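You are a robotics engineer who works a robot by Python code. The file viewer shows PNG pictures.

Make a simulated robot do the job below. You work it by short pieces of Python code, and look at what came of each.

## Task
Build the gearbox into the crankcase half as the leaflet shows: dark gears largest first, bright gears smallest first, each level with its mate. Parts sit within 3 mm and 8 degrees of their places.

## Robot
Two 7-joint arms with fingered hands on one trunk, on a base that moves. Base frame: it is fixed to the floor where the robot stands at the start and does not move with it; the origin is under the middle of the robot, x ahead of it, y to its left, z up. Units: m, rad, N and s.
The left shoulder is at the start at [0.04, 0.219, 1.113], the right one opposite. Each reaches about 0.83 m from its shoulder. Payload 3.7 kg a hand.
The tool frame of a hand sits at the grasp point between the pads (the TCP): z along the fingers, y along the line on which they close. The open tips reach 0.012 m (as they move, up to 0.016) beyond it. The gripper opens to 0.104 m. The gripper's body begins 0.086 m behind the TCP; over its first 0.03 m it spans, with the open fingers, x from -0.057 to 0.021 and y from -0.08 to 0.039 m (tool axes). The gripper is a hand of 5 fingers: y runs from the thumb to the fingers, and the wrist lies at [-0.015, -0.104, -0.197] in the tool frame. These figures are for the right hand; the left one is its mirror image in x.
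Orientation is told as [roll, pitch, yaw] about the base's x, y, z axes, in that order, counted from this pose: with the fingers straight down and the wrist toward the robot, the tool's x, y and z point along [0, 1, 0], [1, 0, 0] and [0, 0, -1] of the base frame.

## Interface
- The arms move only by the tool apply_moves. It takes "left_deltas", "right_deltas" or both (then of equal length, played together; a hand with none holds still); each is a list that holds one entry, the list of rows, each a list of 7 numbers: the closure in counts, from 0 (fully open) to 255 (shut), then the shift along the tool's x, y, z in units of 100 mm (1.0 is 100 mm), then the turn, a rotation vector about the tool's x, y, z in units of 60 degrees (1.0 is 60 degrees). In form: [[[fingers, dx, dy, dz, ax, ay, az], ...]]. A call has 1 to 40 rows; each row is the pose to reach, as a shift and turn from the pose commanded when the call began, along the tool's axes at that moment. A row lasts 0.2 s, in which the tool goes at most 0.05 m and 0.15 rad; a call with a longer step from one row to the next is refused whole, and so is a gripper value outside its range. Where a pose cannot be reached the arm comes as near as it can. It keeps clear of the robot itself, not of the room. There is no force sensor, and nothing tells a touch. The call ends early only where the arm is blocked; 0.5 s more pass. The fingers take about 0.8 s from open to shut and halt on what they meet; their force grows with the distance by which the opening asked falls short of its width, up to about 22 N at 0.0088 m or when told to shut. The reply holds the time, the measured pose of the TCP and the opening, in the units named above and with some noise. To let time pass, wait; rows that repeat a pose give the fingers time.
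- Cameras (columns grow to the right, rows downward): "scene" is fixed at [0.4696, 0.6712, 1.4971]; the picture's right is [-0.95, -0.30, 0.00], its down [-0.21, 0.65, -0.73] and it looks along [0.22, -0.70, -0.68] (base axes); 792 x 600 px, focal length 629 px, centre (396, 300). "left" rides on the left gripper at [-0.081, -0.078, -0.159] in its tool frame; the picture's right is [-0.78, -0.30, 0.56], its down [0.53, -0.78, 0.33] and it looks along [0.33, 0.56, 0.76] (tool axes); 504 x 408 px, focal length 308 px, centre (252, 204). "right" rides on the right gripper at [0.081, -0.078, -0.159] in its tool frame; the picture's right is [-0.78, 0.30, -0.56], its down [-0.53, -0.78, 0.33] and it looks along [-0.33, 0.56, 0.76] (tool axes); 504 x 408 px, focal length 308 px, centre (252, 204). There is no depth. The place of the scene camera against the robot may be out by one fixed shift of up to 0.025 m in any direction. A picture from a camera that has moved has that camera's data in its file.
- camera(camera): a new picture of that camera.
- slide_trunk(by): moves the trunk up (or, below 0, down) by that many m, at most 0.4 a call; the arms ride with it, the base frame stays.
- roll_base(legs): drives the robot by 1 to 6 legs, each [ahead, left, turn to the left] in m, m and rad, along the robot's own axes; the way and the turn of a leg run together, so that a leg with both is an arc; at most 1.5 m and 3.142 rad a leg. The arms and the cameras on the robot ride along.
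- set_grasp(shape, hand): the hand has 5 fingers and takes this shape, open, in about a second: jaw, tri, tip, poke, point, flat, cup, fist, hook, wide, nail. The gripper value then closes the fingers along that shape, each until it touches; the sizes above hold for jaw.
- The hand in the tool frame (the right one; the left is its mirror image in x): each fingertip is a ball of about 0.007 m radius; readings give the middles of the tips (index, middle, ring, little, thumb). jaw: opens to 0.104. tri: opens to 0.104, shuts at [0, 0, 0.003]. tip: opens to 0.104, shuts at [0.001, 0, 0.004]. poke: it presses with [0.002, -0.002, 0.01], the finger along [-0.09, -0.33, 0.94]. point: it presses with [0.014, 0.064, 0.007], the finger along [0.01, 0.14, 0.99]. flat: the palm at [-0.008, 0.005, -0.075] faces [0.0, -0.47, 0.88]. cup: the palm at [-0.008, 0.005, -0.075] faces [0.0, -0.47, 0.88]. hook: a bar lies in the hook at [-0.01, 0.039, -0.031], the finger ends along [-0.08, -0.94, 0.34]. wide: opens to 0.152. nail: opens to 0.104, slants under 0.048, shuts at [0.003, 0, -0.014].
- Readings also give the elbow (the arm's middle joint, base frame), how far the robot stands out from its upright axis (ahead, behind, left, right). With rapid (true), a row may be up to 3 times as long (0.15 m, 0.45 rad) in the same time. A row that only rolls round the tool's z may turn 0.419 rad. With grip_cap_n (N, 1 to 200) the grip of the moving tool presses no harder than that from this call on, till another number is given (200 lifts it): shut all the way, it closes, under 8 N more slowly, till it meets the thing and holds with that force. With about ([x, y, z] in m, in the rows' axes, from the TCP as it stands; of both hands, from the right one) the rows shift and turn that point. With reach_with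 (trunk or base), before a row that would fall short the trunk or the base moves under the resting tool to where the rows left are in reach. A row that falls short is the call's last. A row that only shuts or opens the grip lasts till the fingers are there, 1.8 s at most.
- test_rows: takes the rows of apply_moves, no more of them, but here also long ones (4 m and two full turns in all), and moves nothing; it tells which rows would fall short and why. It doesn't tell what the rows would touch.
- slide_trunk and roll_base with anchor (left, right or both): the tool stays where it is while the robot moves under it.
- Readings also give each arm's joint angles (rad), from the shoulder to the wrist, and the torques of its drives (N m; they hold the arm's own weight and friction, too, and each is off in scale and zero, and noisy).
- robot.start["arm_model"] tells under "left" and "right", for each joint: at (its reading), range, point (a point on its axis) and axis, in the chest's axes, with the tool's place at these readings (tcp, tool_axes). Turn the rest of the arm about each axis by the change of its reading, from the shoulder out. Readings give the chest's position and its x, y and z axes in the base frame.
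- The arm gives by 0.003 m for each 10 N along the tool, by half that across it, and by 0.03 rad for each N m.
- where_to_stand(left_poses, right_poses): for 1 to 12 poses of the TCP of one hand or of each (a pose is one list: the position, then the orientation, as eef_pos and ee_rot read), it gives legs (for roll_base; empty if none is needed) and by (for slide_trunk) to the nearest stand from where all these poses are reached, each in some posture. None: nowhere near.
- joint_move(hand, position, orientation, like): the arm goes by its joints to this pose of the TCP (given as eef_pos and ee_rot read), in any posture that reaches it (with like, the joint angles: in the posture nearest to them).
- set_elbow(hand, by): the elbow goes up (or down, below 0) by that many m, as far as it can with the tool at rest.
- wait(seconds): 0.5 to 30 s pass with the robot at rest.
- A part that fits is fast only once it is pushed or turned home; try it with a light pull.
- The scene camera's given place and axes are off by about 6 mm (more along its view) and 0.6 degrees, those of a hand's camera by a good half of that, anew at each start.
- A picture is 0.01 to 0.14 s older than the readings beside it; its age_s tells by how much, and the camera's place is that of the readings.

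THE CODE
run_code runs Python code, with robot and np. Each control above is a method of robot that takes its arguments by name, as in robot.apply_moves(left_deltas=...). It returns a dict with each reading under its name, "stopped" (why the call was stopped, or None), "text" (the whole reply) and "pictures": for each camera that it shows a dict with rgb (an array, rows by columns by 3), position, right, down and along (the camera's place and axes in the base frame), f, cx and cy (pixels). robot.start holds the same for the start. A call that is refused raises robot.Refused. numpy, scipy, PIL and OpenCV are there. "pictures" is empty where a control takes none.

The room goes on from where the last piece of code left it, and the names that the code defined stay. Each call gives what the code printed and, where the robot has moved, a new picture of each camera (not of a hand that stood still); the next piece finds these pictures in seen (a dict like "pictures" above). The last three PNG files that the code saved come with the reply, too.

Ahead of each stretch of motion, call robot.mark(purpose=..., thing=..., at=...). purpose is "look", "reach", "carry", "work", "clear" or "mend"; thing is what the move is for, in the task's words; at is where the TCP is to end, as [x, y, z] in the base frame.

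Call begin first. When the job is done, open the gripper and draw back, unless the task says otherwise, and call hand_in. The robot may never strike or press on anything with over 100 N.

Request:
begin()

```text
The code runs in /workdir/runs/start0.
time_s: 0.0
left_eef_pos: [0.5833, 0.0867, 1.0807]
left_ee_rot: [0.001, 0.002, -0.001]
left_finger_gap: 0.1034
left_shape: jaw
left_fingertips: [[-0.0065, 0.0578, 0.0019], [0.0111, 0.0589, 0.0048], [0.0278, 0.0598, -0.0002], [0.0426, 0.0565, -0.0191], [0.0003, -0.0589, 0.0013]]
left_joint angles: [1.473, 0.278, -0.826, 1.456, 0.77, -1.859, 0.775]
left_joint torques: [17.74, 0.7, 4.52, 2.75, -0.69, 0.8, 0.25]
left_elbow: [0.3494, 0.289, 1.0979]
right_eef_pos: [0.414, -0.2677, 1.0896]
right_ee_rot: [0.002, 0.0, 0.001]
right_finger_gap: 0.1035
right_shape: jaw
right_fingertips: [[0.006, 0.058, 0.0034], [-0.0107, 0.0591, 0.0041], [-0.0289, 0.0583, -0.0003], [-0.0425, 0.0571, -0.0194], [0.0, -0.0593, 0.0024]]
right_joint angles: [-0.129, 2.199, 0.501, 2.152, 1.765, -1.033, 0.915]
right_joint torques: [6.88, 7.2, 4.6, -4.17, -0.54, 0.6, 0.07]
right_elbow: [0.0822, -0.4701, 1.3053]
trunk travel left (down, up): [-0.35, 0.121]
robot x, y, heading: [0.001, -0.0031, -0.002]
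stands out: [0.66, 0.374, 0.368, 0.551]
chest position: [0.0018, -0.0017, 1.1112]
chest axes: [[1.0, 0.0, -0.0017], [0.0, 1.0, 0.0011], [0.0017, -0.0011, 1.0]]
at 0 s; pictures: scene, right, left
```

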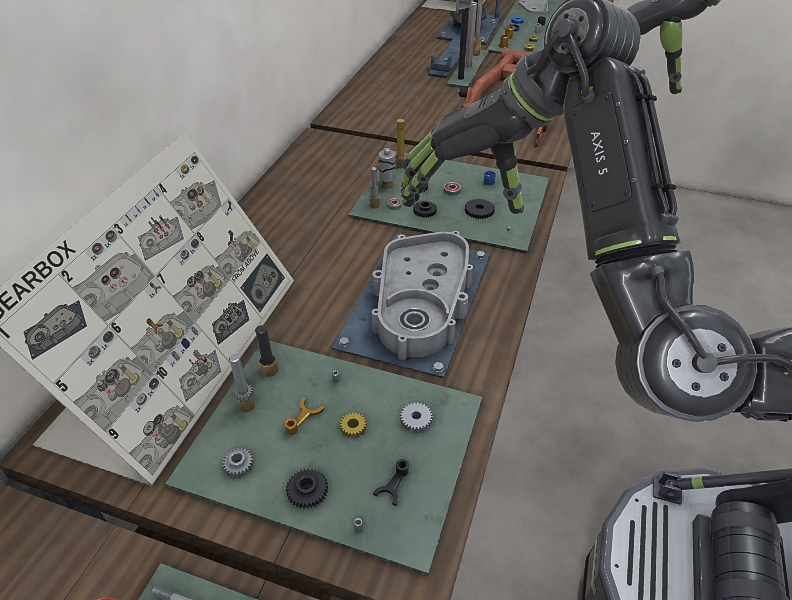

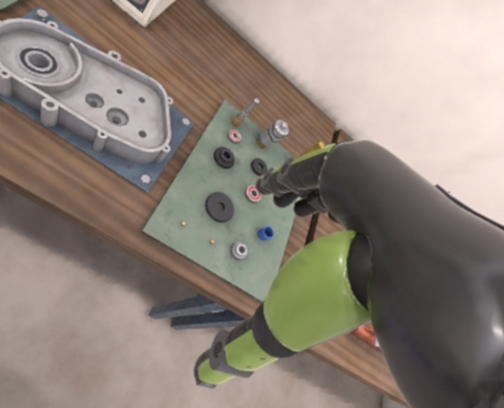

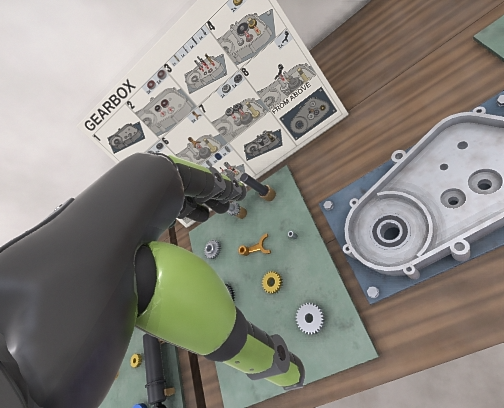

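```python
import cv2, json
from PIL import Image
S=robot.start
print(S.keys())
P=S['pictures']
for k,v in P.items():
    print(k,{a:b for a,b in v.items() if a!='rgb'})
def save(name,img,box=None,s=1):
    if box is not None:
        x0,y0,x1,y1=box; img=img[y0:y1,x0:x1]
    img=cv2.resize(np.ascontiguousarray(img),None,fx=s,fy=s,interpolation=cv2.INTER_CUBIC)
    Image.fromarray(img).save(name)
save('a.png',P['scene']['rgb'],(0,120,310,500),4)
save('b.png',P['left']['rgb'],(70,0,360,200),5)
save('c.png',P['scene']['rgb'],(150,100,570,590),3)
print(json.dumps(S['arm_model'],default=lambda o:o.tolist()))
```

```text
dict_keys(['stopped', 'text', 'time_s', 'left_eef_pos', 'left_ee_rot', 'left_finger_gap', 'left_shape', 'left_fingertips', 'left_joint angles', 'left_joint torques', 'left_elbow', 'right_eef_pos', 'right_ee_rot', 'right_finger_gap', 'right_shape', 'right_fingertips', 'right_joint angles', 'right_joint torques', 'right_elbow', 'trunk travel left (down, up)', 'robot x, y, heading', 'stands out', 'chest position', 'chest axes', 'pictures', 'arm_model'])
scene {'position': array([0.4696, 0.6712, 1.4971]), 'right': array([-0.9536, -0.3012,  0.    ]), 'down': array([-0.2056,  0.6511, -0.7306]), 'along': array([ 0.22  , -0.6967, -0.6828]), 'f': 628.7, 'cx': 396.0, 'cy': 300.0, 'age_s': 0.05}
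right {'position': array([ 0.336 , -0.1852,  1.2498]), 'right': array([ 0.2964, -0.7772,  0.555 ]), 'down': array([-0.7769, -0.5342, -0.3331]), 'along': array([ 0.5554, -0.3325, -0.7622]), 'f': 308.3, 'cx': 252.0, 'cy': 204.0, 'age_s': 0.037}
left {'position': array([0.5065, 0.0053, 1.2395]), 'right': array([-0.2965, -0.7757, -0.5572]), 'down': array([-0.7771,  0.5351, -0.3313]), 'along': array([ 0.5552,  0.3347, -0.7614]), 'f': 308.3, 'cx': 252.0, 'cy': 204.0, 'age_s': 0.017}
{"left": {"at": [1.47253, 0.27803, -0.82606, 1.45595, 0.76917, -1.85947, 0.77545], "range": [[-1.15192, 2.96706], [-0.40143, 2.56563], [-2.56563, 2.56563], [0.03491, 2.51327], [-2.86234, 2.86234], [-2.00713, 2.00713], [-3.00197, 3.00197]], "point": [[0.0381, 0.1518, 0.0005], [0.0381, 0.2203, 0.0004], [0.1292, 0.2464, -0.0084], [0.347, 0.2932, -0.0159], [0.4005, 0.2374, 0.0408], [0.4749, 0.104, 0.1684], [0.5081, 0.1039, 0.1245]], "axis": [[0.0, -1.0, 0.0011], [0.0963, 0.001, 0.9953], [-0.9571, -0.2743, 0.0929], [0.1143, -0.6525, -0.7491], [-0.374, 0.6703, -0.6409], [-0.5581, -0.7146, -0.4217], [-0.6036, 0.0008, 0.7973]], "slides": [false, false, false, false, false, false, false], "tcp": [0.5798, 0.0888, -0.0286], "tool_axes": [[-0.0001, 1.0, -0.0011], [1.0, 0.0001, 0.0022], [0.0022, -0.0011, -1.0]]}, "right": {"at": [-0.12968, 2.19894, 0.50143, 2.15164, 1.76435, -1.03376, 0.91403], "range": [[-1.15192, 2.96706], [-0.40143, 2.56563], [-2.56563, 2.56563], [0.03491, 2.51327], [-2.86234, 2.86234], [-2.00713, 2.00713], [-3.00197, 3.00197]], "point": [[0.0381, -0.1494, 0.0008], [0.0381, -0.218, 0.0009], [0.0452, -0.2949, 0.0564], [0.0802, -0.4688, 0.1915], [0.1597, -0.4155, 0.1957], [0.3046, -0.2801, 0.1774], [0.3378, -0.2801, 0.1336]], "axis": [[0.0, -1.0, 0.0011], [-0.9918, 0.0001, 0.1276], [0.075, -0.8086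, 0.5836], [-0.3862, 0.516, 0.7646], [0.7274, 0.6801, -0.0916], [0.6309, -0.6103, 0.4791], [0.604, -0.0012, -0.7969]], "slides": [false, false, false, false, false, false, false], "tcp": [0.4096, -0.2654, -0.0195], "tool_axes": [[0.0005, 1.0, -0.0011], [1.0, -0.0005, 0.0028], [0.0028, -0.0011, -1.0]]}}
at 0 s; pictures: a.png, b.png, c.png
```

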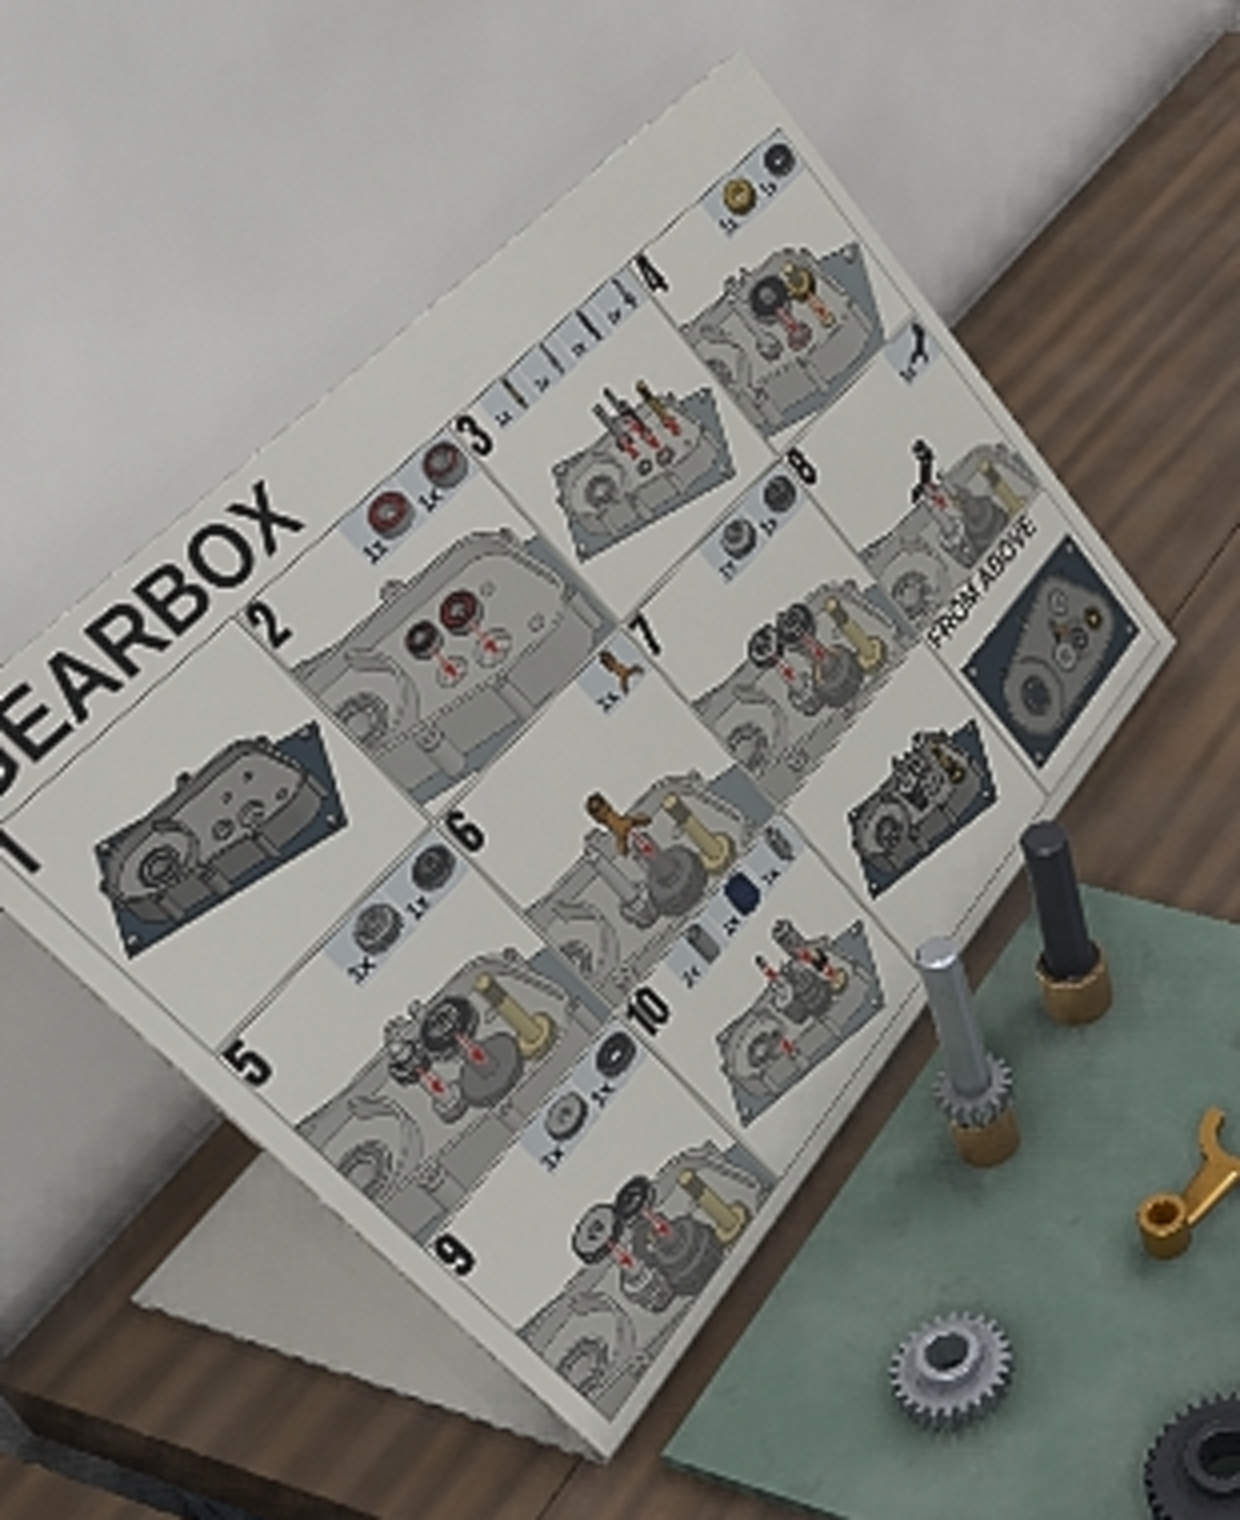

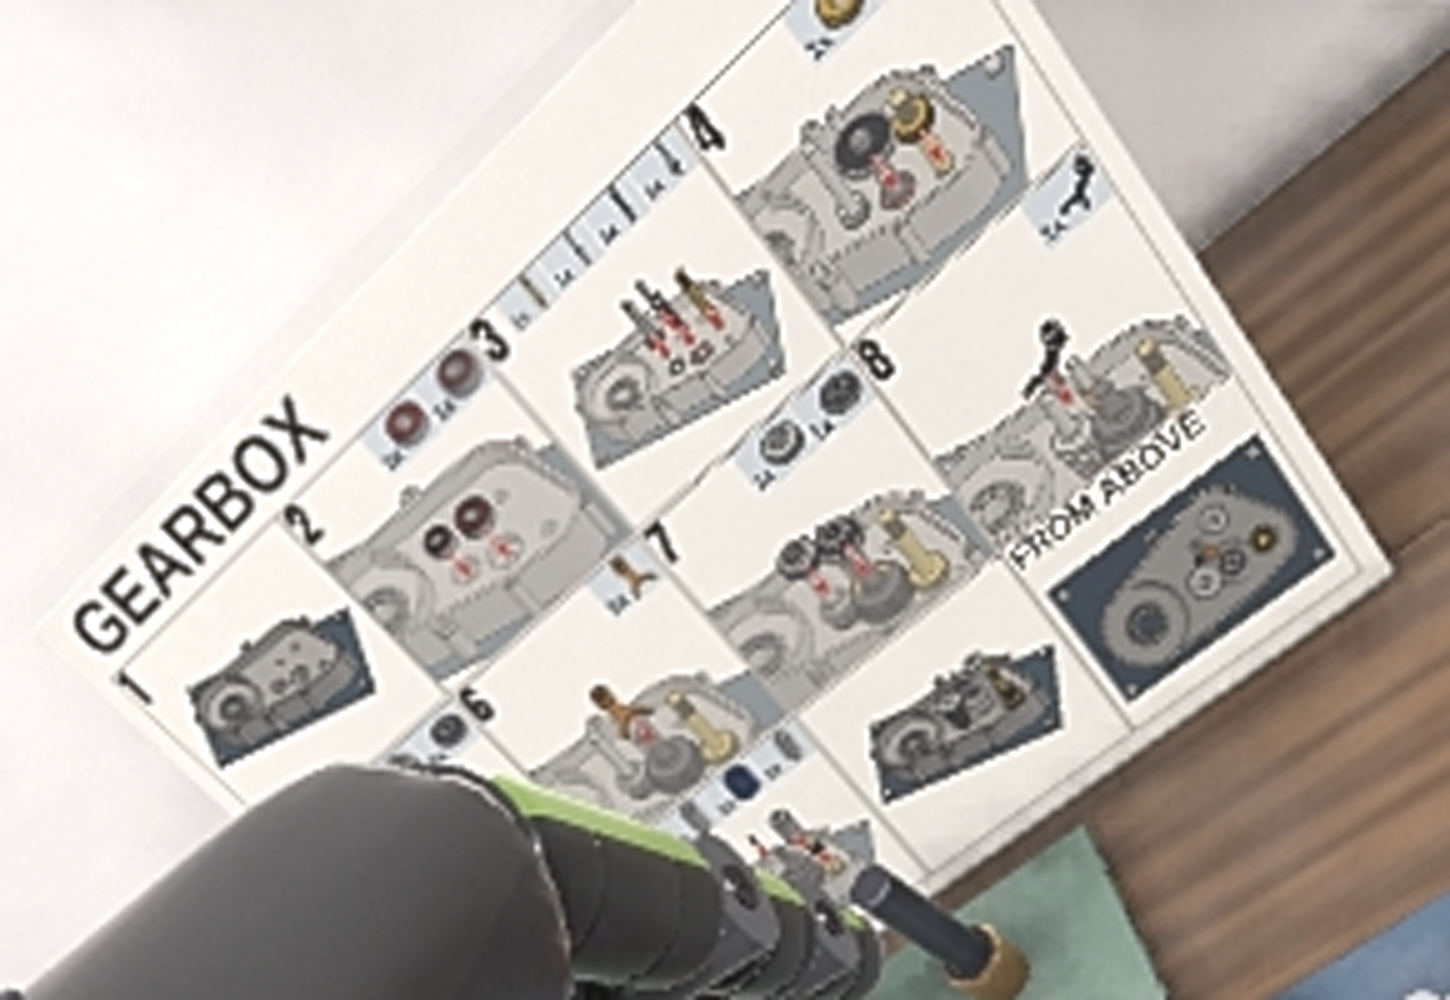

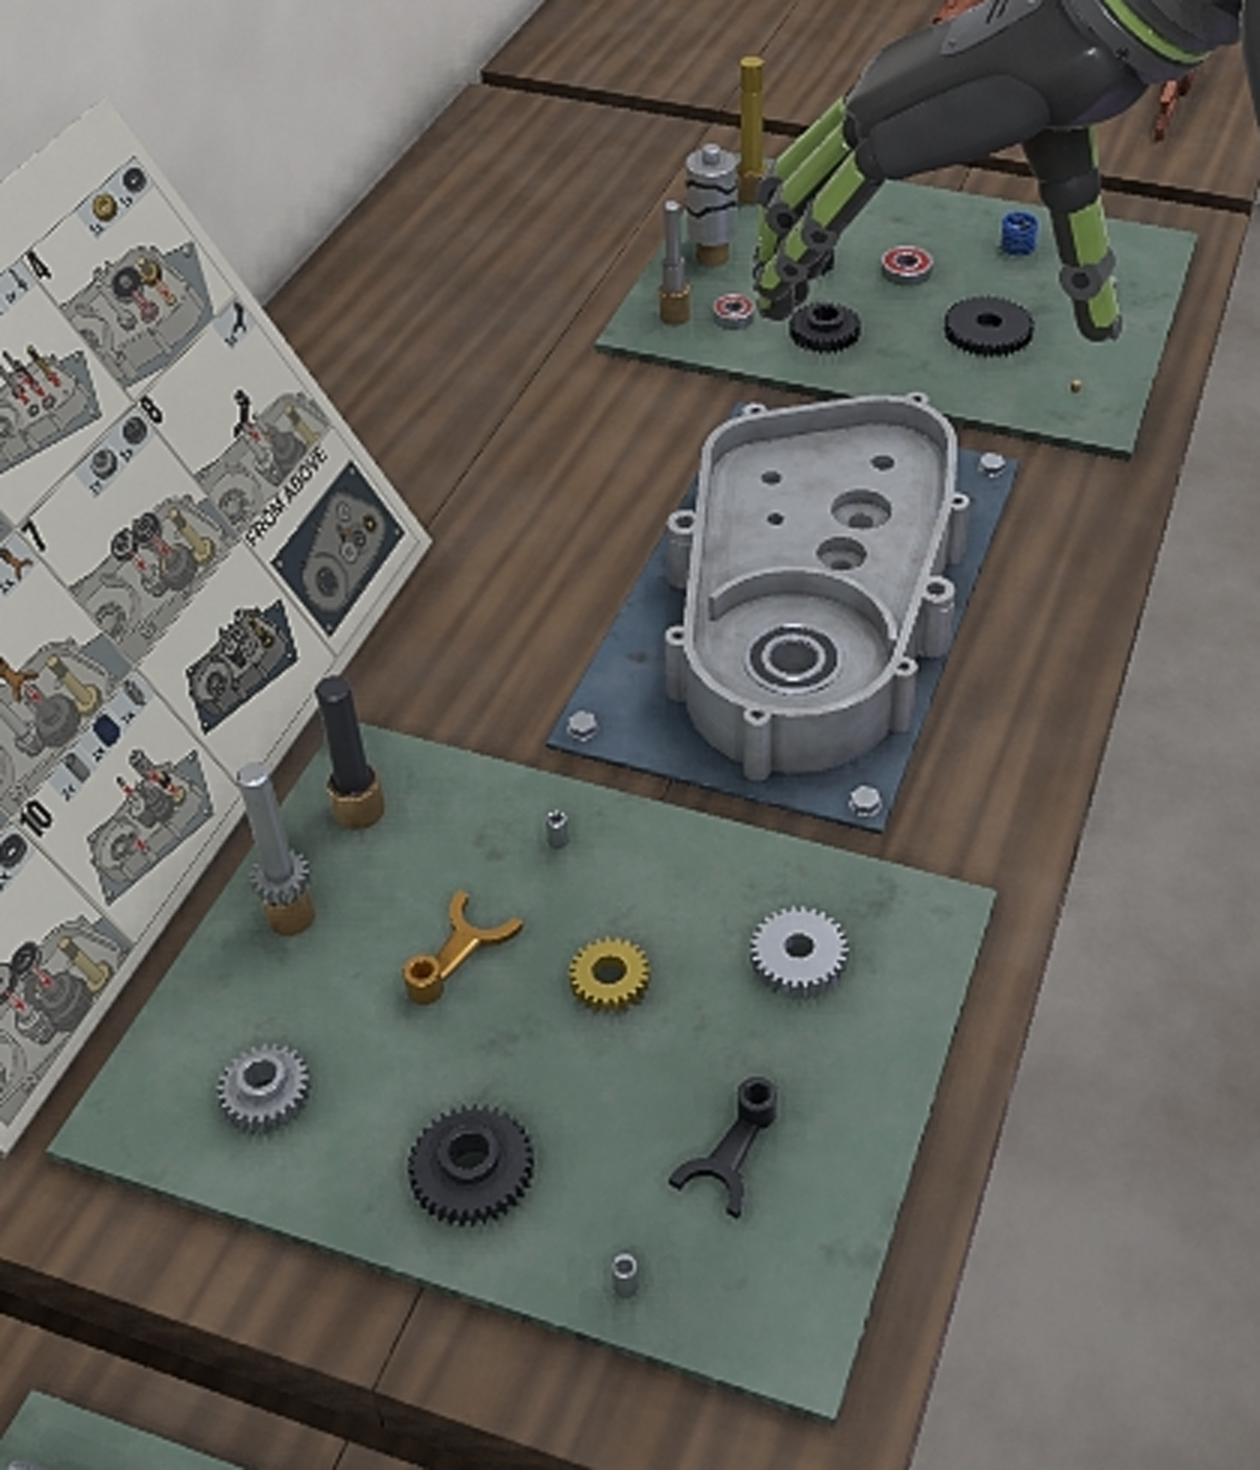

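```python
def avg(cam,n=6):
    ims=[];ps=[]
    for i in range(n):
        r=robot.camera(camera=cam); p=r['pictures'][cam]; ims.append(p['rgb'].astype(np.float32)); ps.append(p)
    q=dict(ps[-1]); 
    for k in ['position','right','down','along']:
        q[k]=np.mean([p[k] for p in ps],0)
    q['rgb']=np.clip(np.mean(ims,0),0,255).astype(np.uint8)
    q['t']=r.get('time_s')
    return q
A0={c:avg(c,5) for c in ['scene','left','right']}
print([A0[c]['t'] for c in A0])
r=robot.camera(camera='left'); print(r['text'])
src=np.float32([[ -62,305],[185,133],[294,281],[152,484]])
# leaflet corners from left cam
srcl=np.float32([[77,127],[240,-22],[348,114],[190,235]])
def rect(img,src,W=1500,H=1050):
    M=cv2.getPerspectiveTransform(src,np.float32([[0,0],[W,0],[W,H],[0,H]]))
    return cv2.warpPerspective(img,M,(W,H),flags=cv2.INTER_LANCZOS4)
Image.fromarray(rect(A0['scene']['rgb'],src)).save('a.png')
Image.fromarray(rect(A0['left']['rgb'],srcl)).save('b.png')
save('c.png',A0['right']['rgb'],(0,0,340,310),4)
```

```text
[None, None, None]
taken
at 0 s; pictures: a.png, b.png, c.png
```

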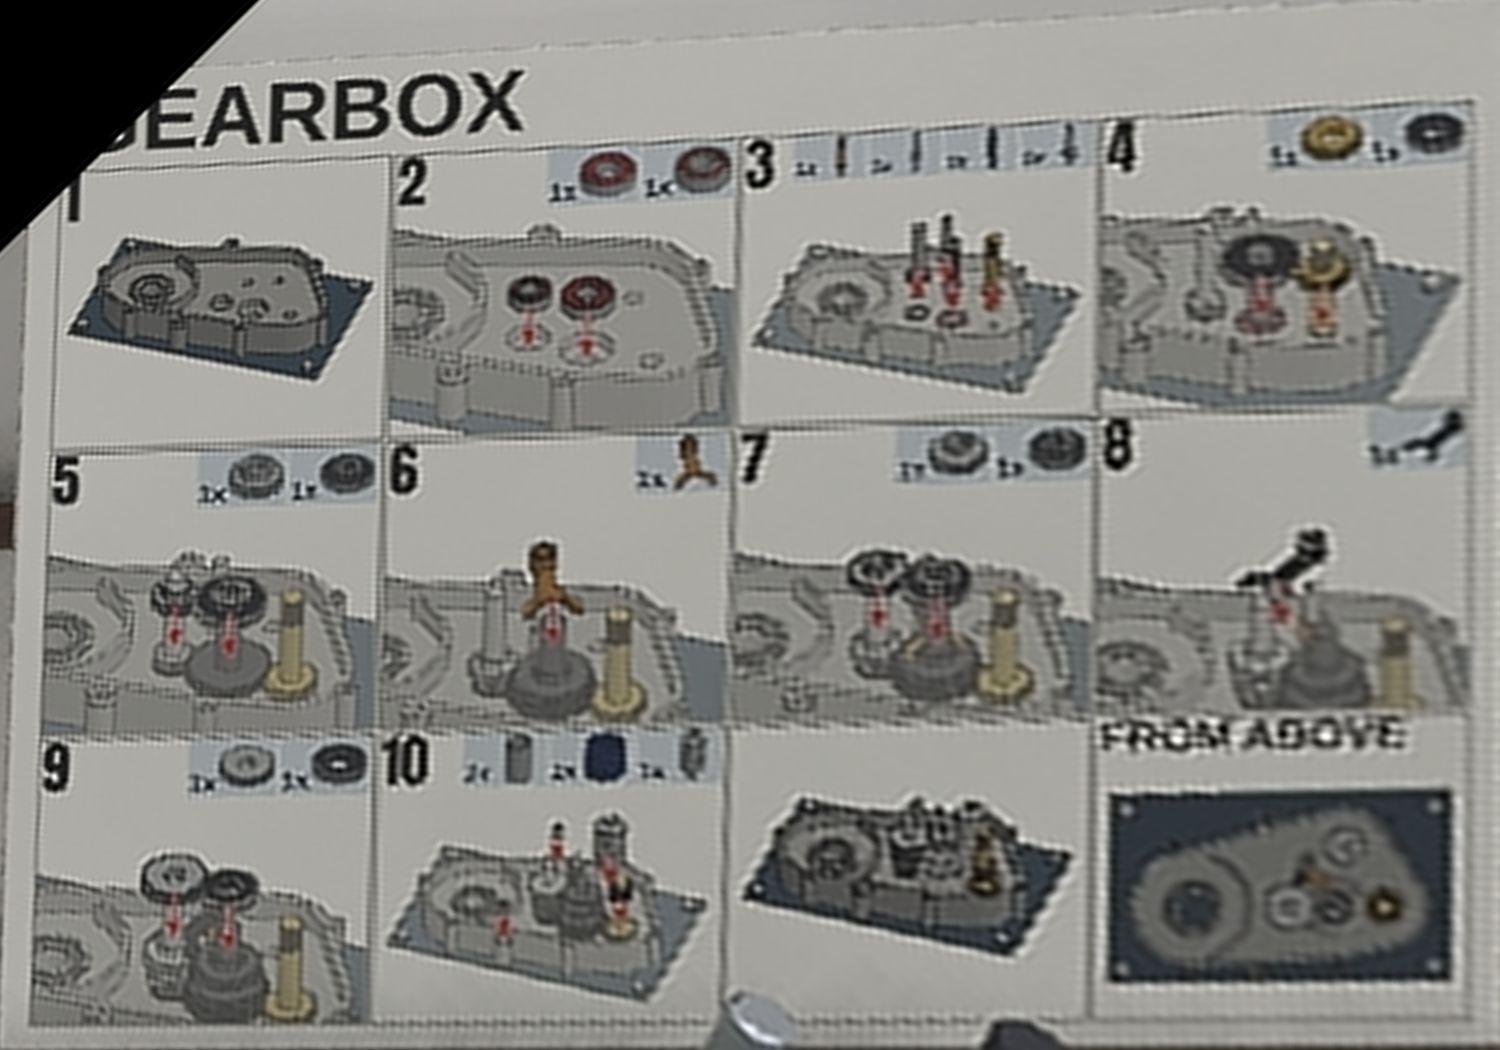

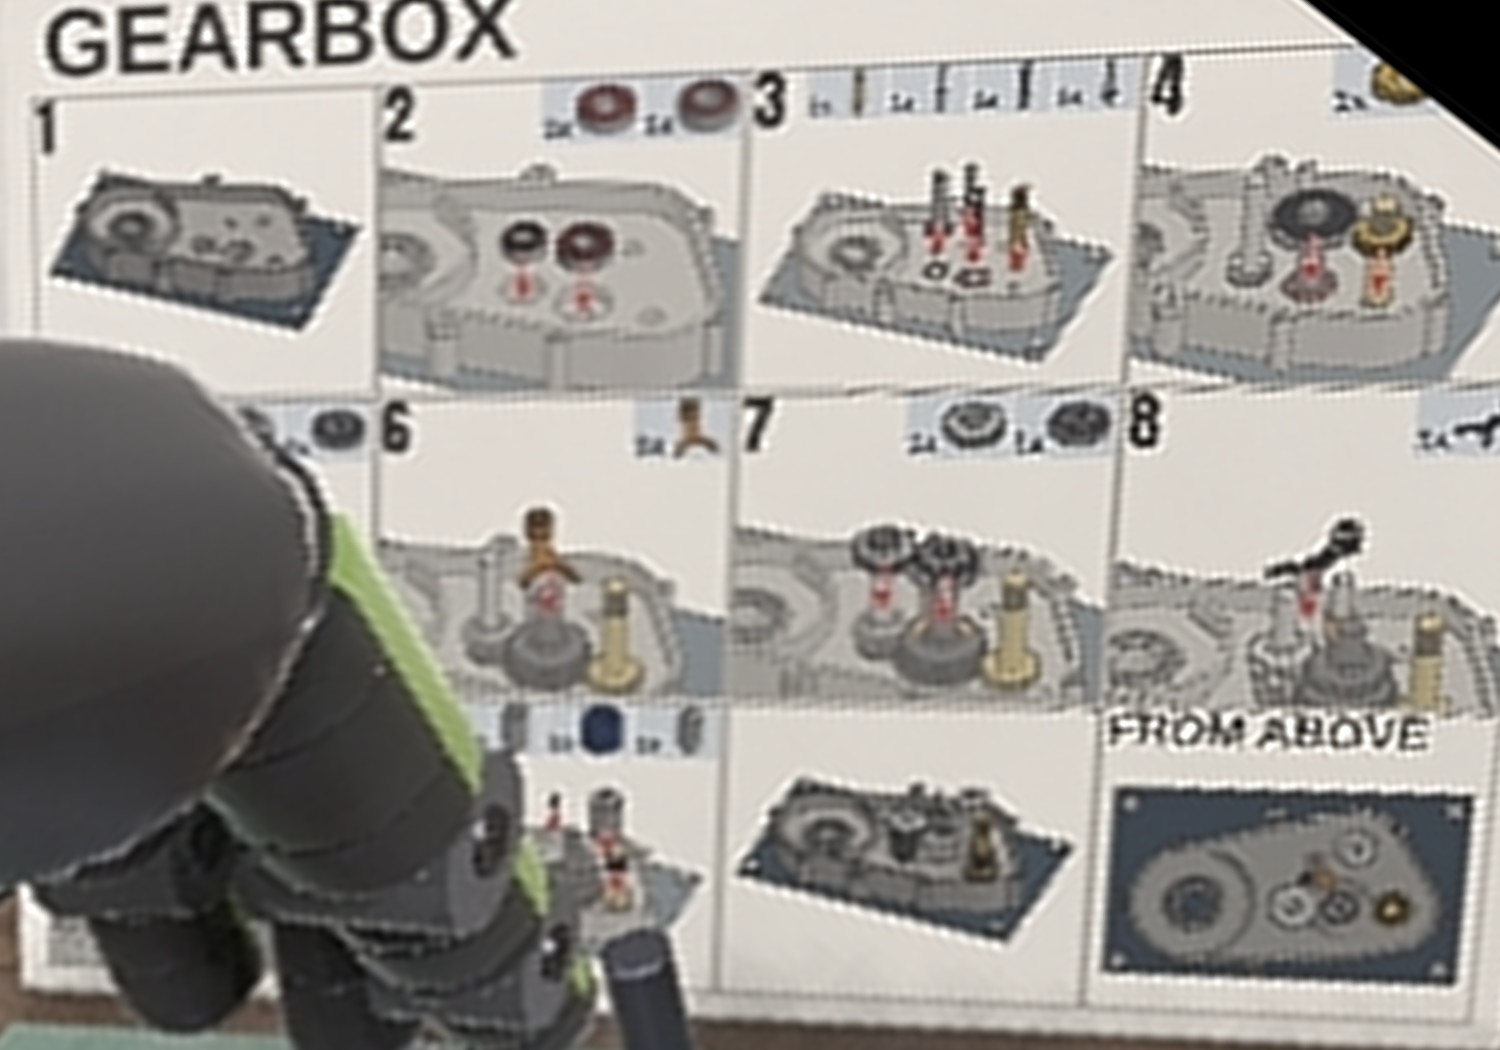

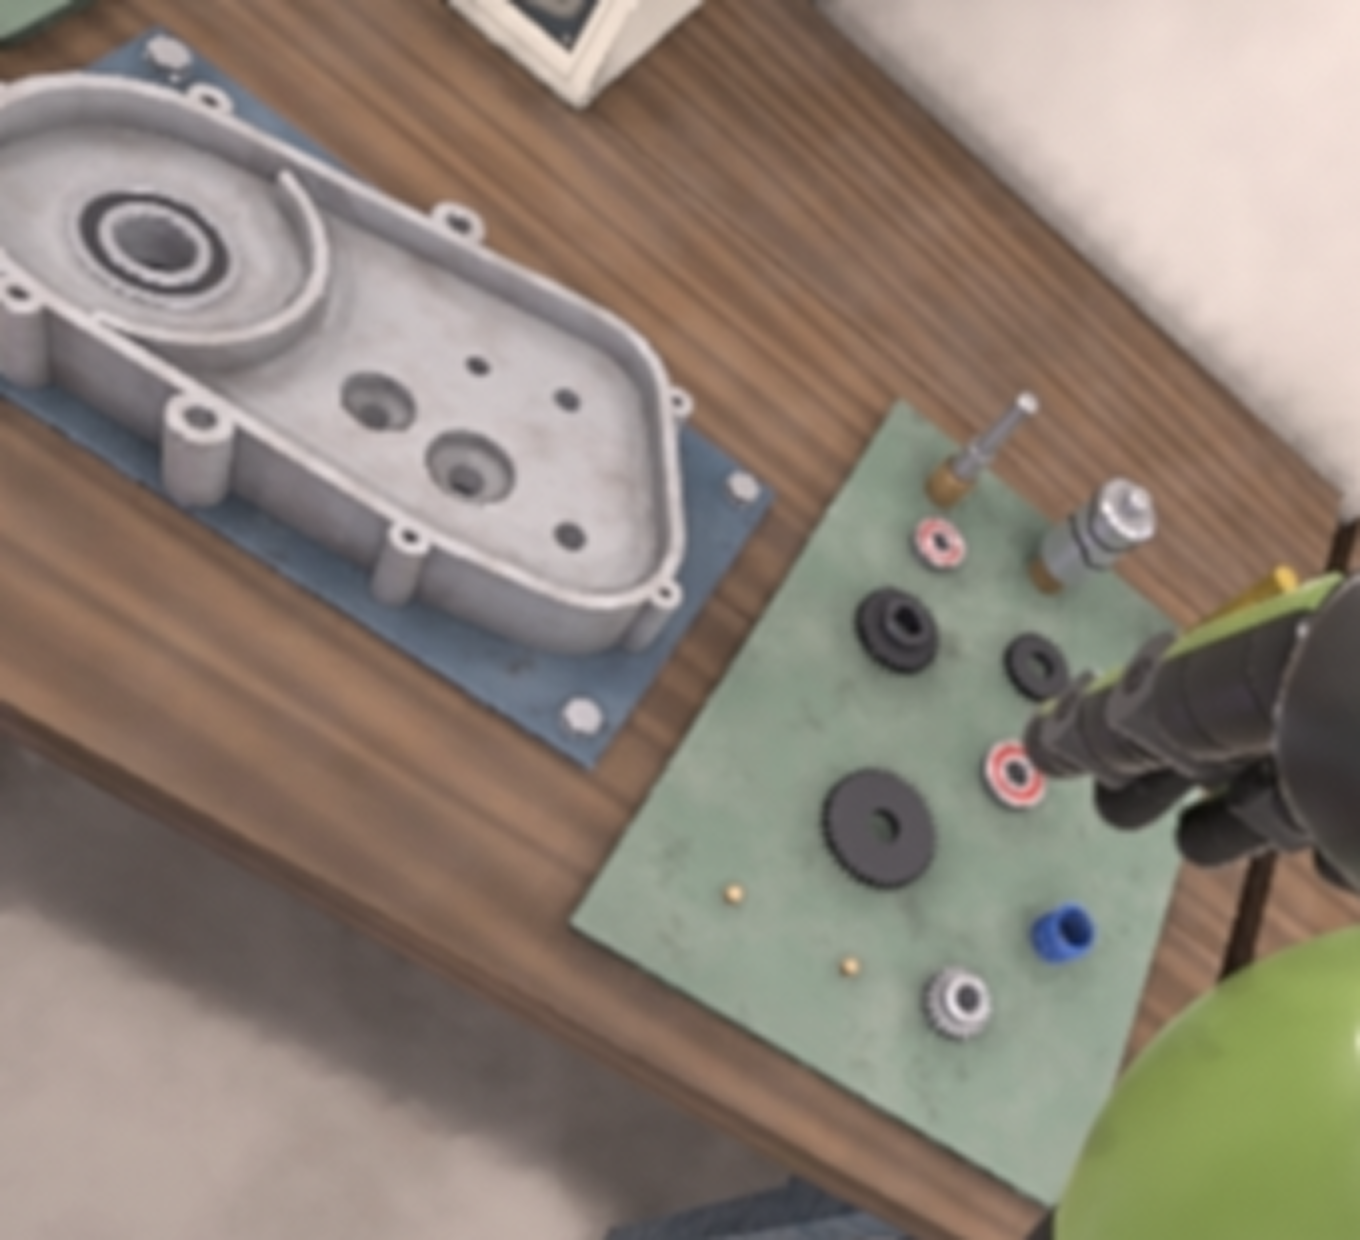

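```python
from scipy.spatial.transform import Rotation as Rot
from scipy.optimize import least_squares
def camR(p): return np.array([p['right'],p['down'],p['along']]).T
def ray(p,uv):
    d=camR(p)@np.array([(uv[0]-p['cx'])/p['f'],(uv[1]-p['cy'])/p['f'],1.0]); return d/np.linalg.norm(d)
def proj(p,X):
    c=(np.asarray(X)-p['position'])@camR(p)
    return np.stack([p['cx']+p['f']*c[...,0]/c[...,2],p['cy']+p['f']*c[...,1]/c[...,2]],-1)
def tri(obs):
    A=np.zeros((3,3));b=np.zeros(3)
    for p,uv in obs:
        d=ray(p,uv);M=np.eye(3)-np.outer(d,d);A+=M;b+=M@p['position']
    X=np.linalg.solve(A,b)
    return X,[np.round(proj(p,X)-uv,1) for p,uv in obs]
def onz(p,uv,z):
    d=ray(p,uv);return p['position']+d*(z-p['position'][2])/d[2]
def grid(name,img,box,s,step=10):
    x0,y0,x1,y1=box
    im=cv2.resize(np.ascontiguousarray(img[y0:y1,x0:x1]),None,fx=s,fy=s,interpolation=cv2.INTER_CUBIC)
    for x in range((x0//step+1)*step,x1,step):
        X=int((x-x0)*s); cv2.line(im,(X,0),(X,8),(255,255,0),1); cv2.putText(im,str(x),(X-12,20),0,0.4,(255,255,0),1)
    for y in range((y0//step+1)*step,y1,step):
        Y=int((y-y0)*s); cv2.line(im,(0,Y),(8,Y),(255,255,0),1); cv2.putText(im,str(y),(10,Y+4),0,0.4,(255,255,0),1)
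    Image.fromarray(im).save(name)
grid('a.png',A0['scene']['rgb'],(325,100,565,385),5)
grid('b.png',A0['left']['rgb'],(184,80,504,390),4)
```

```text
at 0 s; pictures: a.png, b.png
```

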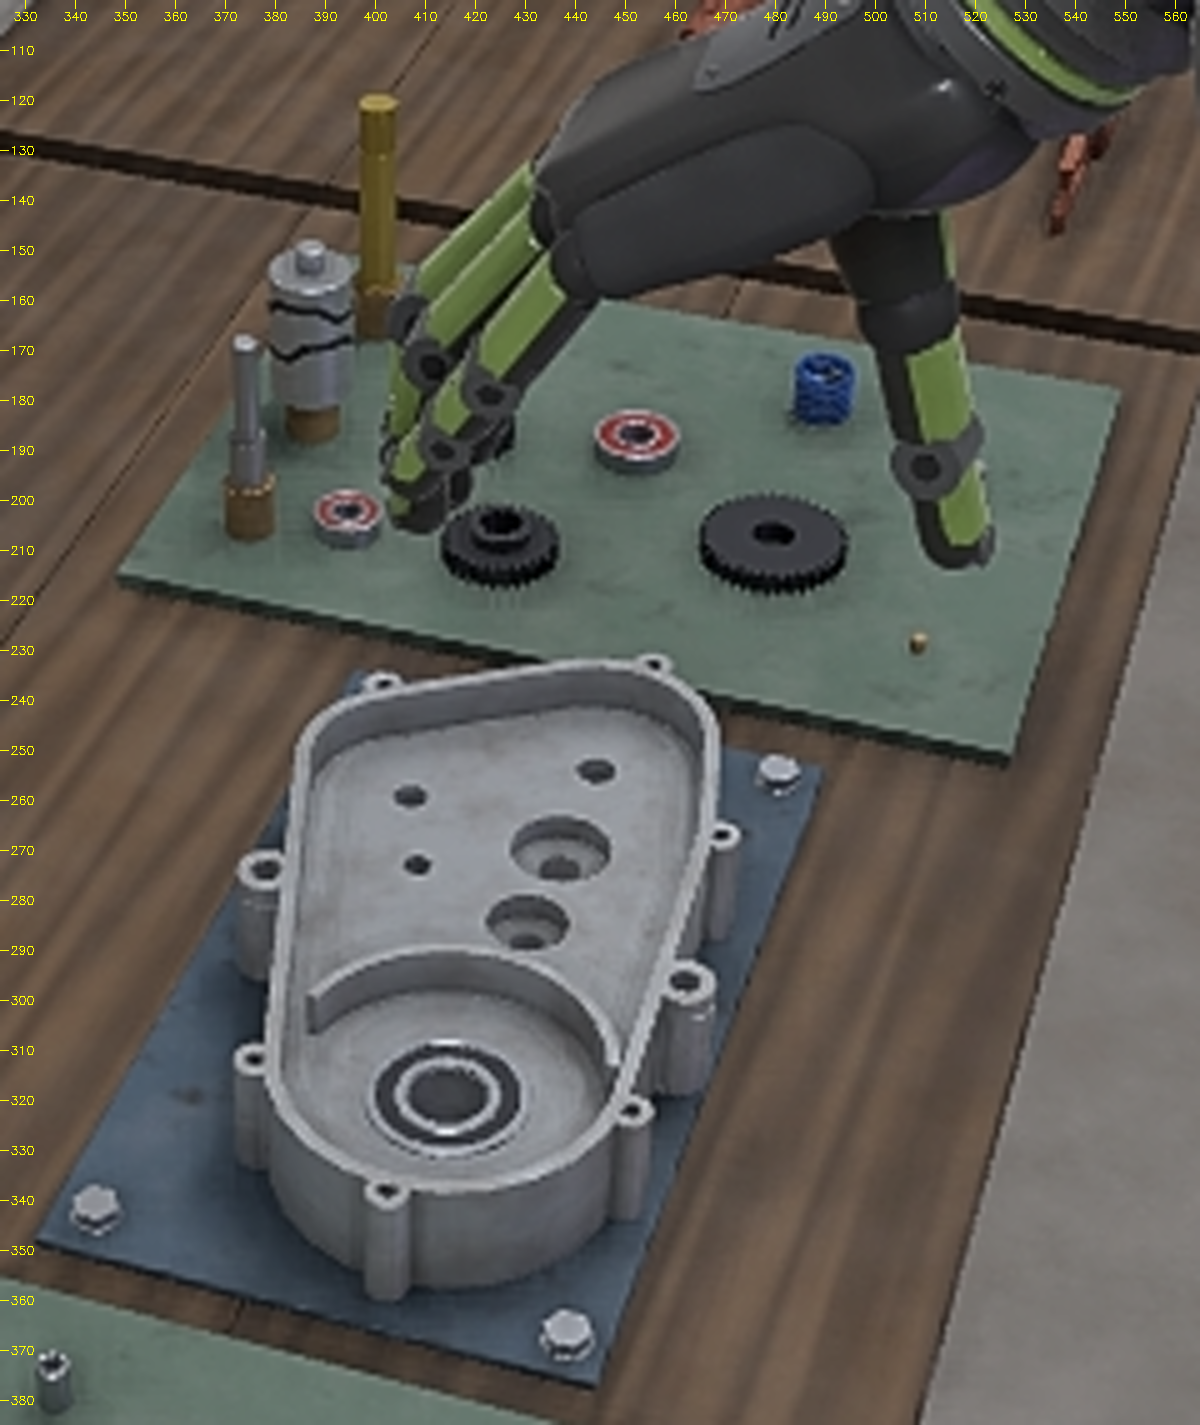

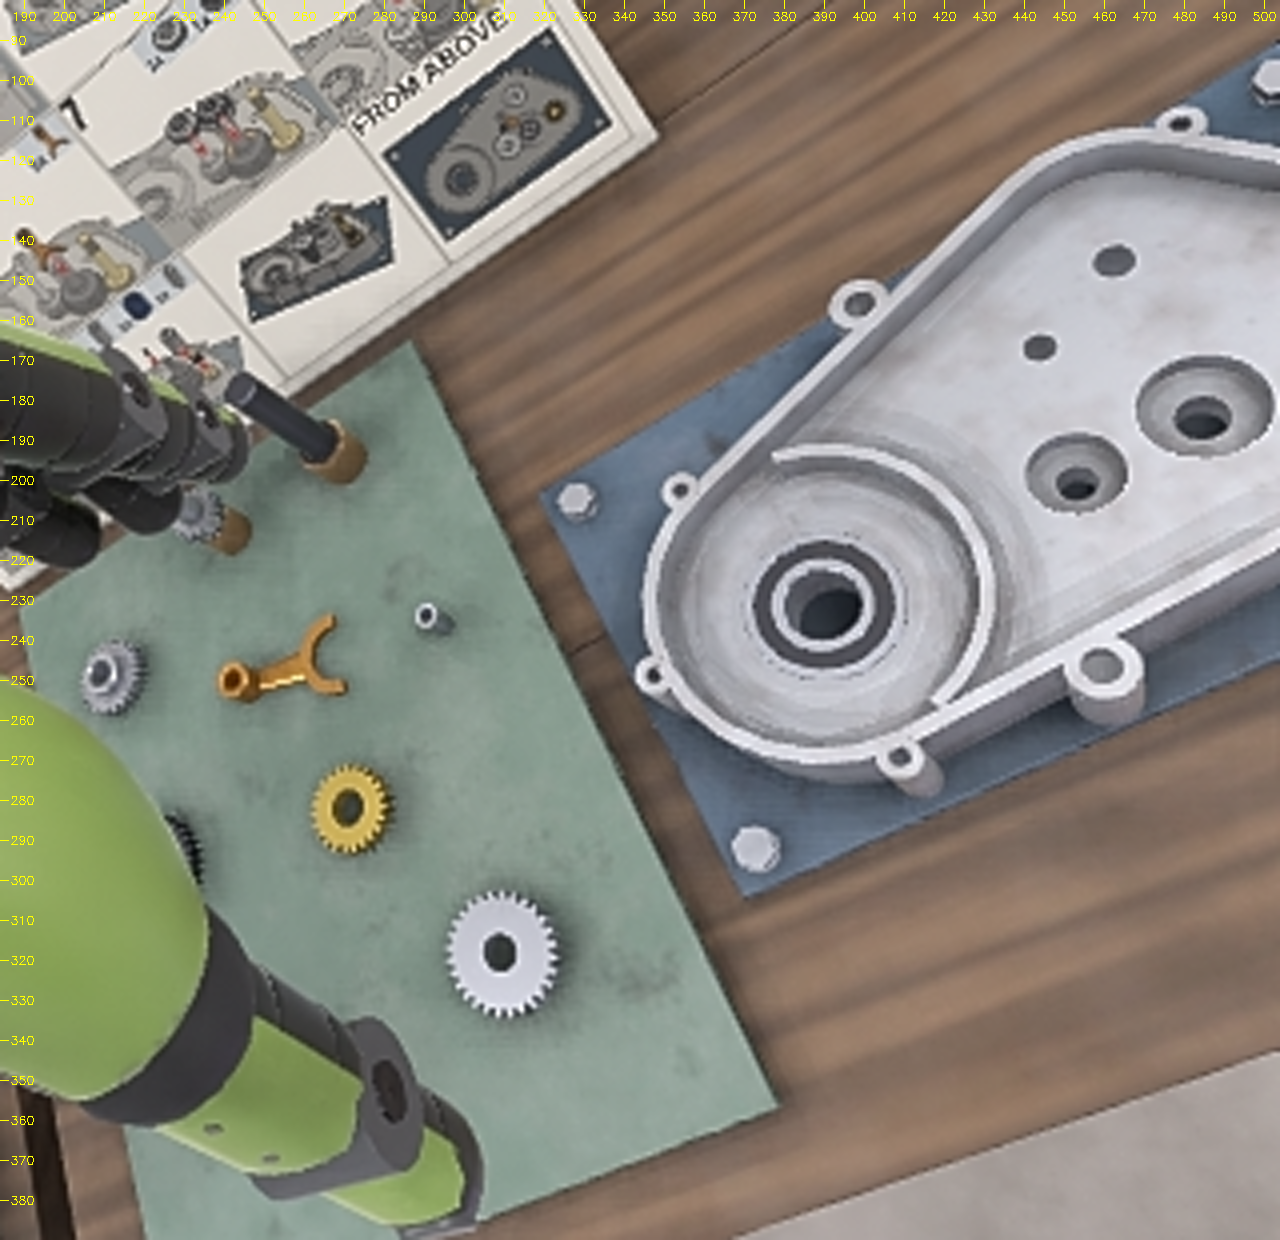

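```python
def cv(d,x0,y0,s): return {k:np.array([x0+v[0]/s,y0+v[1]/s]) for k,v in d.items()}
oS=cv(dict(rod=(417,865),drum=(410,796),kick=(596,771),sout=(561,849),sin=(528,923),dfar=(265,869),dnear=(685,981),a=(383,685),b=(654,665),c=(722,835),d=(632,1110),e=(387,1190),f=(254,1058),crank=(447,1096),FL=(96,1204),NL=(567,1328),NR=(779,769),
  b_small=(347,511),b_big=(636,435),D1=(773,534),D3=(501,521),rodtop=(245,343),drumtop=(310,249),kicktop=(378,103),spring=(824,370),peg=(918,637),dow1=(53,1363),mR1=(117,572),mR2=(1012,757)),325,100,5)
oL=cv(dict(rod=(1040,347),drum=(1115,261),sout=(1205,406),sin=(1076,473),dfar=(859,304),dnear=(1102,665),a=(1181,124),d=(900,757),e=(654,676),f=(681,490),crank=(824,605),FL=(575,499),NL=(755,848),
  dow1=(426,615),B4=(501,953),Y=(349,809),ofork=(233,680),B3=(101,674),outtop=(240,388),mL1=(411,340),mL2=(778,1105)),184,80,4)
oR=cv(dict(rod=(478,366),drum=(567,400),kick=(569,537),sout=(470,467),sin=(378,402),dfar=(458,222),dnear=(198,416),a=(680,402),b=(665,594),c=(409,537),d=(18,293),f=(208,101),crank=(154,243),FL=(168,50),NR=(581,715),
  b_small=(940,541),b_big=(1016,773),D1=(882,826),D3=(906,620),rodtop=(1027,403),drumtop=(1133,499),kicktop=(1286,577),spring=(1073,927),peg=(734,893),mR1=(901,398),mR2=(571,918)),0,0,4)
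oS.update(cv(dict(B4=(799,946),Y=(609,970),ofork=(422,969),B3=(259,1075),outtop=(333,688),mL2=(996,891)),150,100,3))
for k in oS:
    ob=[(A0[c],o[k]) for c,o in [('scene',oS),('left',oL),('right',oR)] if k in o]
    if len(ob)>1:
        X,e=tri(ob); s=''
        if k in oL and k in oR: s=tri(ob[1:])
        print(k,X.round(4),e,s)
```

```text
rod [ 0.6879 -0.0847  0.8187] [array([-0.6,  1.9]), array([ 5.5, -1.9]), array([-1.4, -2.8])] (array([ 0.69940883, -0.08363572,  0.79880816]), [array([ 0.2, -1.2]), array([-0.9,  0.2])])
drum [ 0.7001 -0.1172  0.8192] [array([-0.6,  2.1]), array([ 6.1, -2.5]), array([-1.4, -2.7])] (array([ 0.71252793, -0.11748598,  0.79866683]), [array([ 0.2, -1.4]), array([-1. ,  0.3])])
kick [ 0.6426 -0.1539  0.8189] [array([0.6, 0.6]), array([ 0.8, -0.6])] 
sout [ 0.645  -0.1066  0.8188] [array([-0.8,  2. ]), array([ 6.8, -1.6]), array([-1.3, -2.8])] (array([ 0.6549361 , -0.10634367,  0.79877393]), [array([ 0.2, -1.1]), array([-0.8,  0.2])])
sin [ 0.6459 -0.0685  0.8185] [array([-0.8,  1.7]), array([ 5.9, -1.2]), array([-1.4, -2.9])] (array([ 0.6557355 , -0.06681977,  0.79900537]), [array([ 0.2, -1. ]), array([-0.8,  0.2])])
dfar [ 0.7275 -0.0489  0.836 ] [array([-0.1,  2. ]), array([ 4. , -2.2]), array([-1.3, -2.7])] (array([ 0.73895655, -0.04664955,  0.81869067]), [array([ 0.1, -1.3]), array([-1. ,  0.3])])
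dnear [ 0.5885 -0.0387  0.8355] [array([-1.1,  1.7]), array([6.5, 0.2]), array([-1.1, -3.3])] (array([ 0.59588411, -0.0357517 ,  0.81709793]), [array([ 0.1, -0.4]), array([-0.3,  0.1])])
a [ 0.7212 -0.1527  0.8352] [array([-0.8,  2.2]), array([ 7. , -3.8]), array([-1.8, -2.5])] (array([ 0.73522421, -0.15462292,  0.81456674]), [array([ 0.3, -2.2]), array([-1.4,  0.5])])
b [ 0.6334 -0.1954  0.8364] [array([0.6, 0.6]), array([ 0.7, -0.6])] 
c [ 0.5912 -0.1136  0.8361] [array([0.5, 0.4]), array([ 0.6, -0.5])] 
d [0.5906 0.02   0.8352] [array([-0.9,  1.4]), array([5.1, 0.3]), array([-1.3, -3.4])] (array([0.5975757 , 0.02494274, 0.81783014]), [array([ 0.1, -0.5]), array([-0.5,  0. ])])
e [0.6483 0.0753 0.8412] [array([-0., -0.]), array([0.1, 0. ])] 
f [0.7026 0.0332 0.8354] [array([0.3, 1.8]), array([ 3. , -1.1]), array([-0.8, -3. ])] (array([0.71195718, 0.03809069, 0.81957383]), [array([ 0.1, -0.6]), array([-0.6,  0.1])])
crank [0.6477 0.0153 0.8193] [array([-0.3,  1.4]), array([ 3.6, -0.6]), array([-1. , -2.8])] (array([0.65535743, 0.01943168, 0.80354037]), [array([ 0.1, -0.5]), array([-0.5,  0. ])])
FL [0.7408 0.0727 0.8004] [array([0.1, 1.2]), array([ 2.1, -1.1]), array([-1.2, -2.2])] (array([0.74958585, 0.07775818, 0.78670135]), [array([ 0.1, -0.8]), array([-0.9,  0.1])])
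NL [0.5931 0.0795 0.8054] [array([-0.7, -0.3]), array([0.5, 0.8])] 
NR [ 0.5863 -0.1949  0.8024] [array([0.4, 0.4]), array([ 0.5, -0.4])] 
b_small [ 0.7756 -0.2907  0.8088] [array([0.5, 0.8]), array([ 0.7, -0.5])] 
b_big [ 0.682  -0.3739  0.8101] [array([0.5, 0.7]), array([ 0.7, -0.5])] 
D1 [ 0.616  -0.3239  0.8096] [array([0.7, 0.7]), array([ 0.8, -0.7])] 
D3 [ 0.7144 -0.2914  0.8161] [array([0.6, 0.9]), array([ 0.9, -0.7])] 
rodtop [ 0.8119 -0.2818  0.8802] [array([0.6, 1.3]), array([ 1.1, -0.8])] 
drumtop [ 0.8087 -0.3506  0.8809] [array([0.9, 1.9]), array([ 1.7, -1.1])] 
kicktop [ 0.8075 -0.432   0.9033] [array([0.5, 1.2]), array([ 1.1, -0.6])] 
spring [ 0.6176 -0.4216  0.8238] [array([0.5, 0.6]), array([ 0.7, -0.5])] 
peg [ 0.5527 -0.28    0.8071] [array([0.5, 0.4]), array([ 0.6, -0.5])] 
dow1 [0.7238 0.1468 0.8178] [array([0.4, 0.3]), array([-0.2, -0.4])] 
mR1 [ 0.8515 -0.2402  0.7984] [array([0.5, 0.7]), array([ 0.6, -0.4])] 
mR2 [ 0.5112 -0.2311  0.7999] [array([-0.4, -0.3]), array([-0.5,  0.4])] 
B4 [0.5984 0.1754 0.8074] [array([-0.6, -0.3]), array([0.3, 0.6])] 
Y [0.6739 0.2129 0.8065] [array([0.3, 0.1]), array([-0.1, -0.3])] 
ofork [0.7495 0.2417 0.8127] [array([0.9, 0.6]), array([-0.3, -0.8])] 
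B3 [0.7927 0.3104 0.8102] [array([1.2, 0.9]), array([-0.4, -0.9])] 
outtop [0.8222 0.1581 0.8838] [array([1.2, 1.2]), array([-0.6, -1.3])] 
mL2 [0.5229 0.1122 0.7996] [array([-1.8, -0.5]), array([1.2, 2.1])]
at 0 s; pictures: none, as the robot has not moved
```

```python
for i in range(4):
    r=robot.camera(camera='left'); p=r['pictures']['left']; print(list(r.keys()),p['position'],p['along'],p['age_s'])
import inspect
print([m for m in dir(robot) if not m.startswith('_')])
save('a.png',A0['scene']['rgb'],(390,40,580,230),7)
save('b.png',A0['left']['rgb'],(0,130,330,408),4)
save('c.png',A0['scene']['rgb'],(200,310,460,545),5)
```

```text
['stopped', 'text', 'taken', 'pictures'] [0.5065 0.0053 1.2395] [ 0.5552  0.3347 -0.7614] 0.017
['stopped', 'text', 'taken', 'pictures'] [0.5065 0.0053 1.2395] [ 0.5552  0.3347 -0.7614] 0.017
['stopped', 'text', 'taken', 'pictures'] [0.5065 0.0053 1.2395] [ 0.5552  0.3347 -0.7614] 0.017
['stopped', 'text', 'taken', 'pictures'] [0.5065 0.0053 1.2395] [ 0.5552  0.3347 -0.7614] 0.017
['Refused', 'start']
at 0 s; pictures: a.png, b.png, c.png
```

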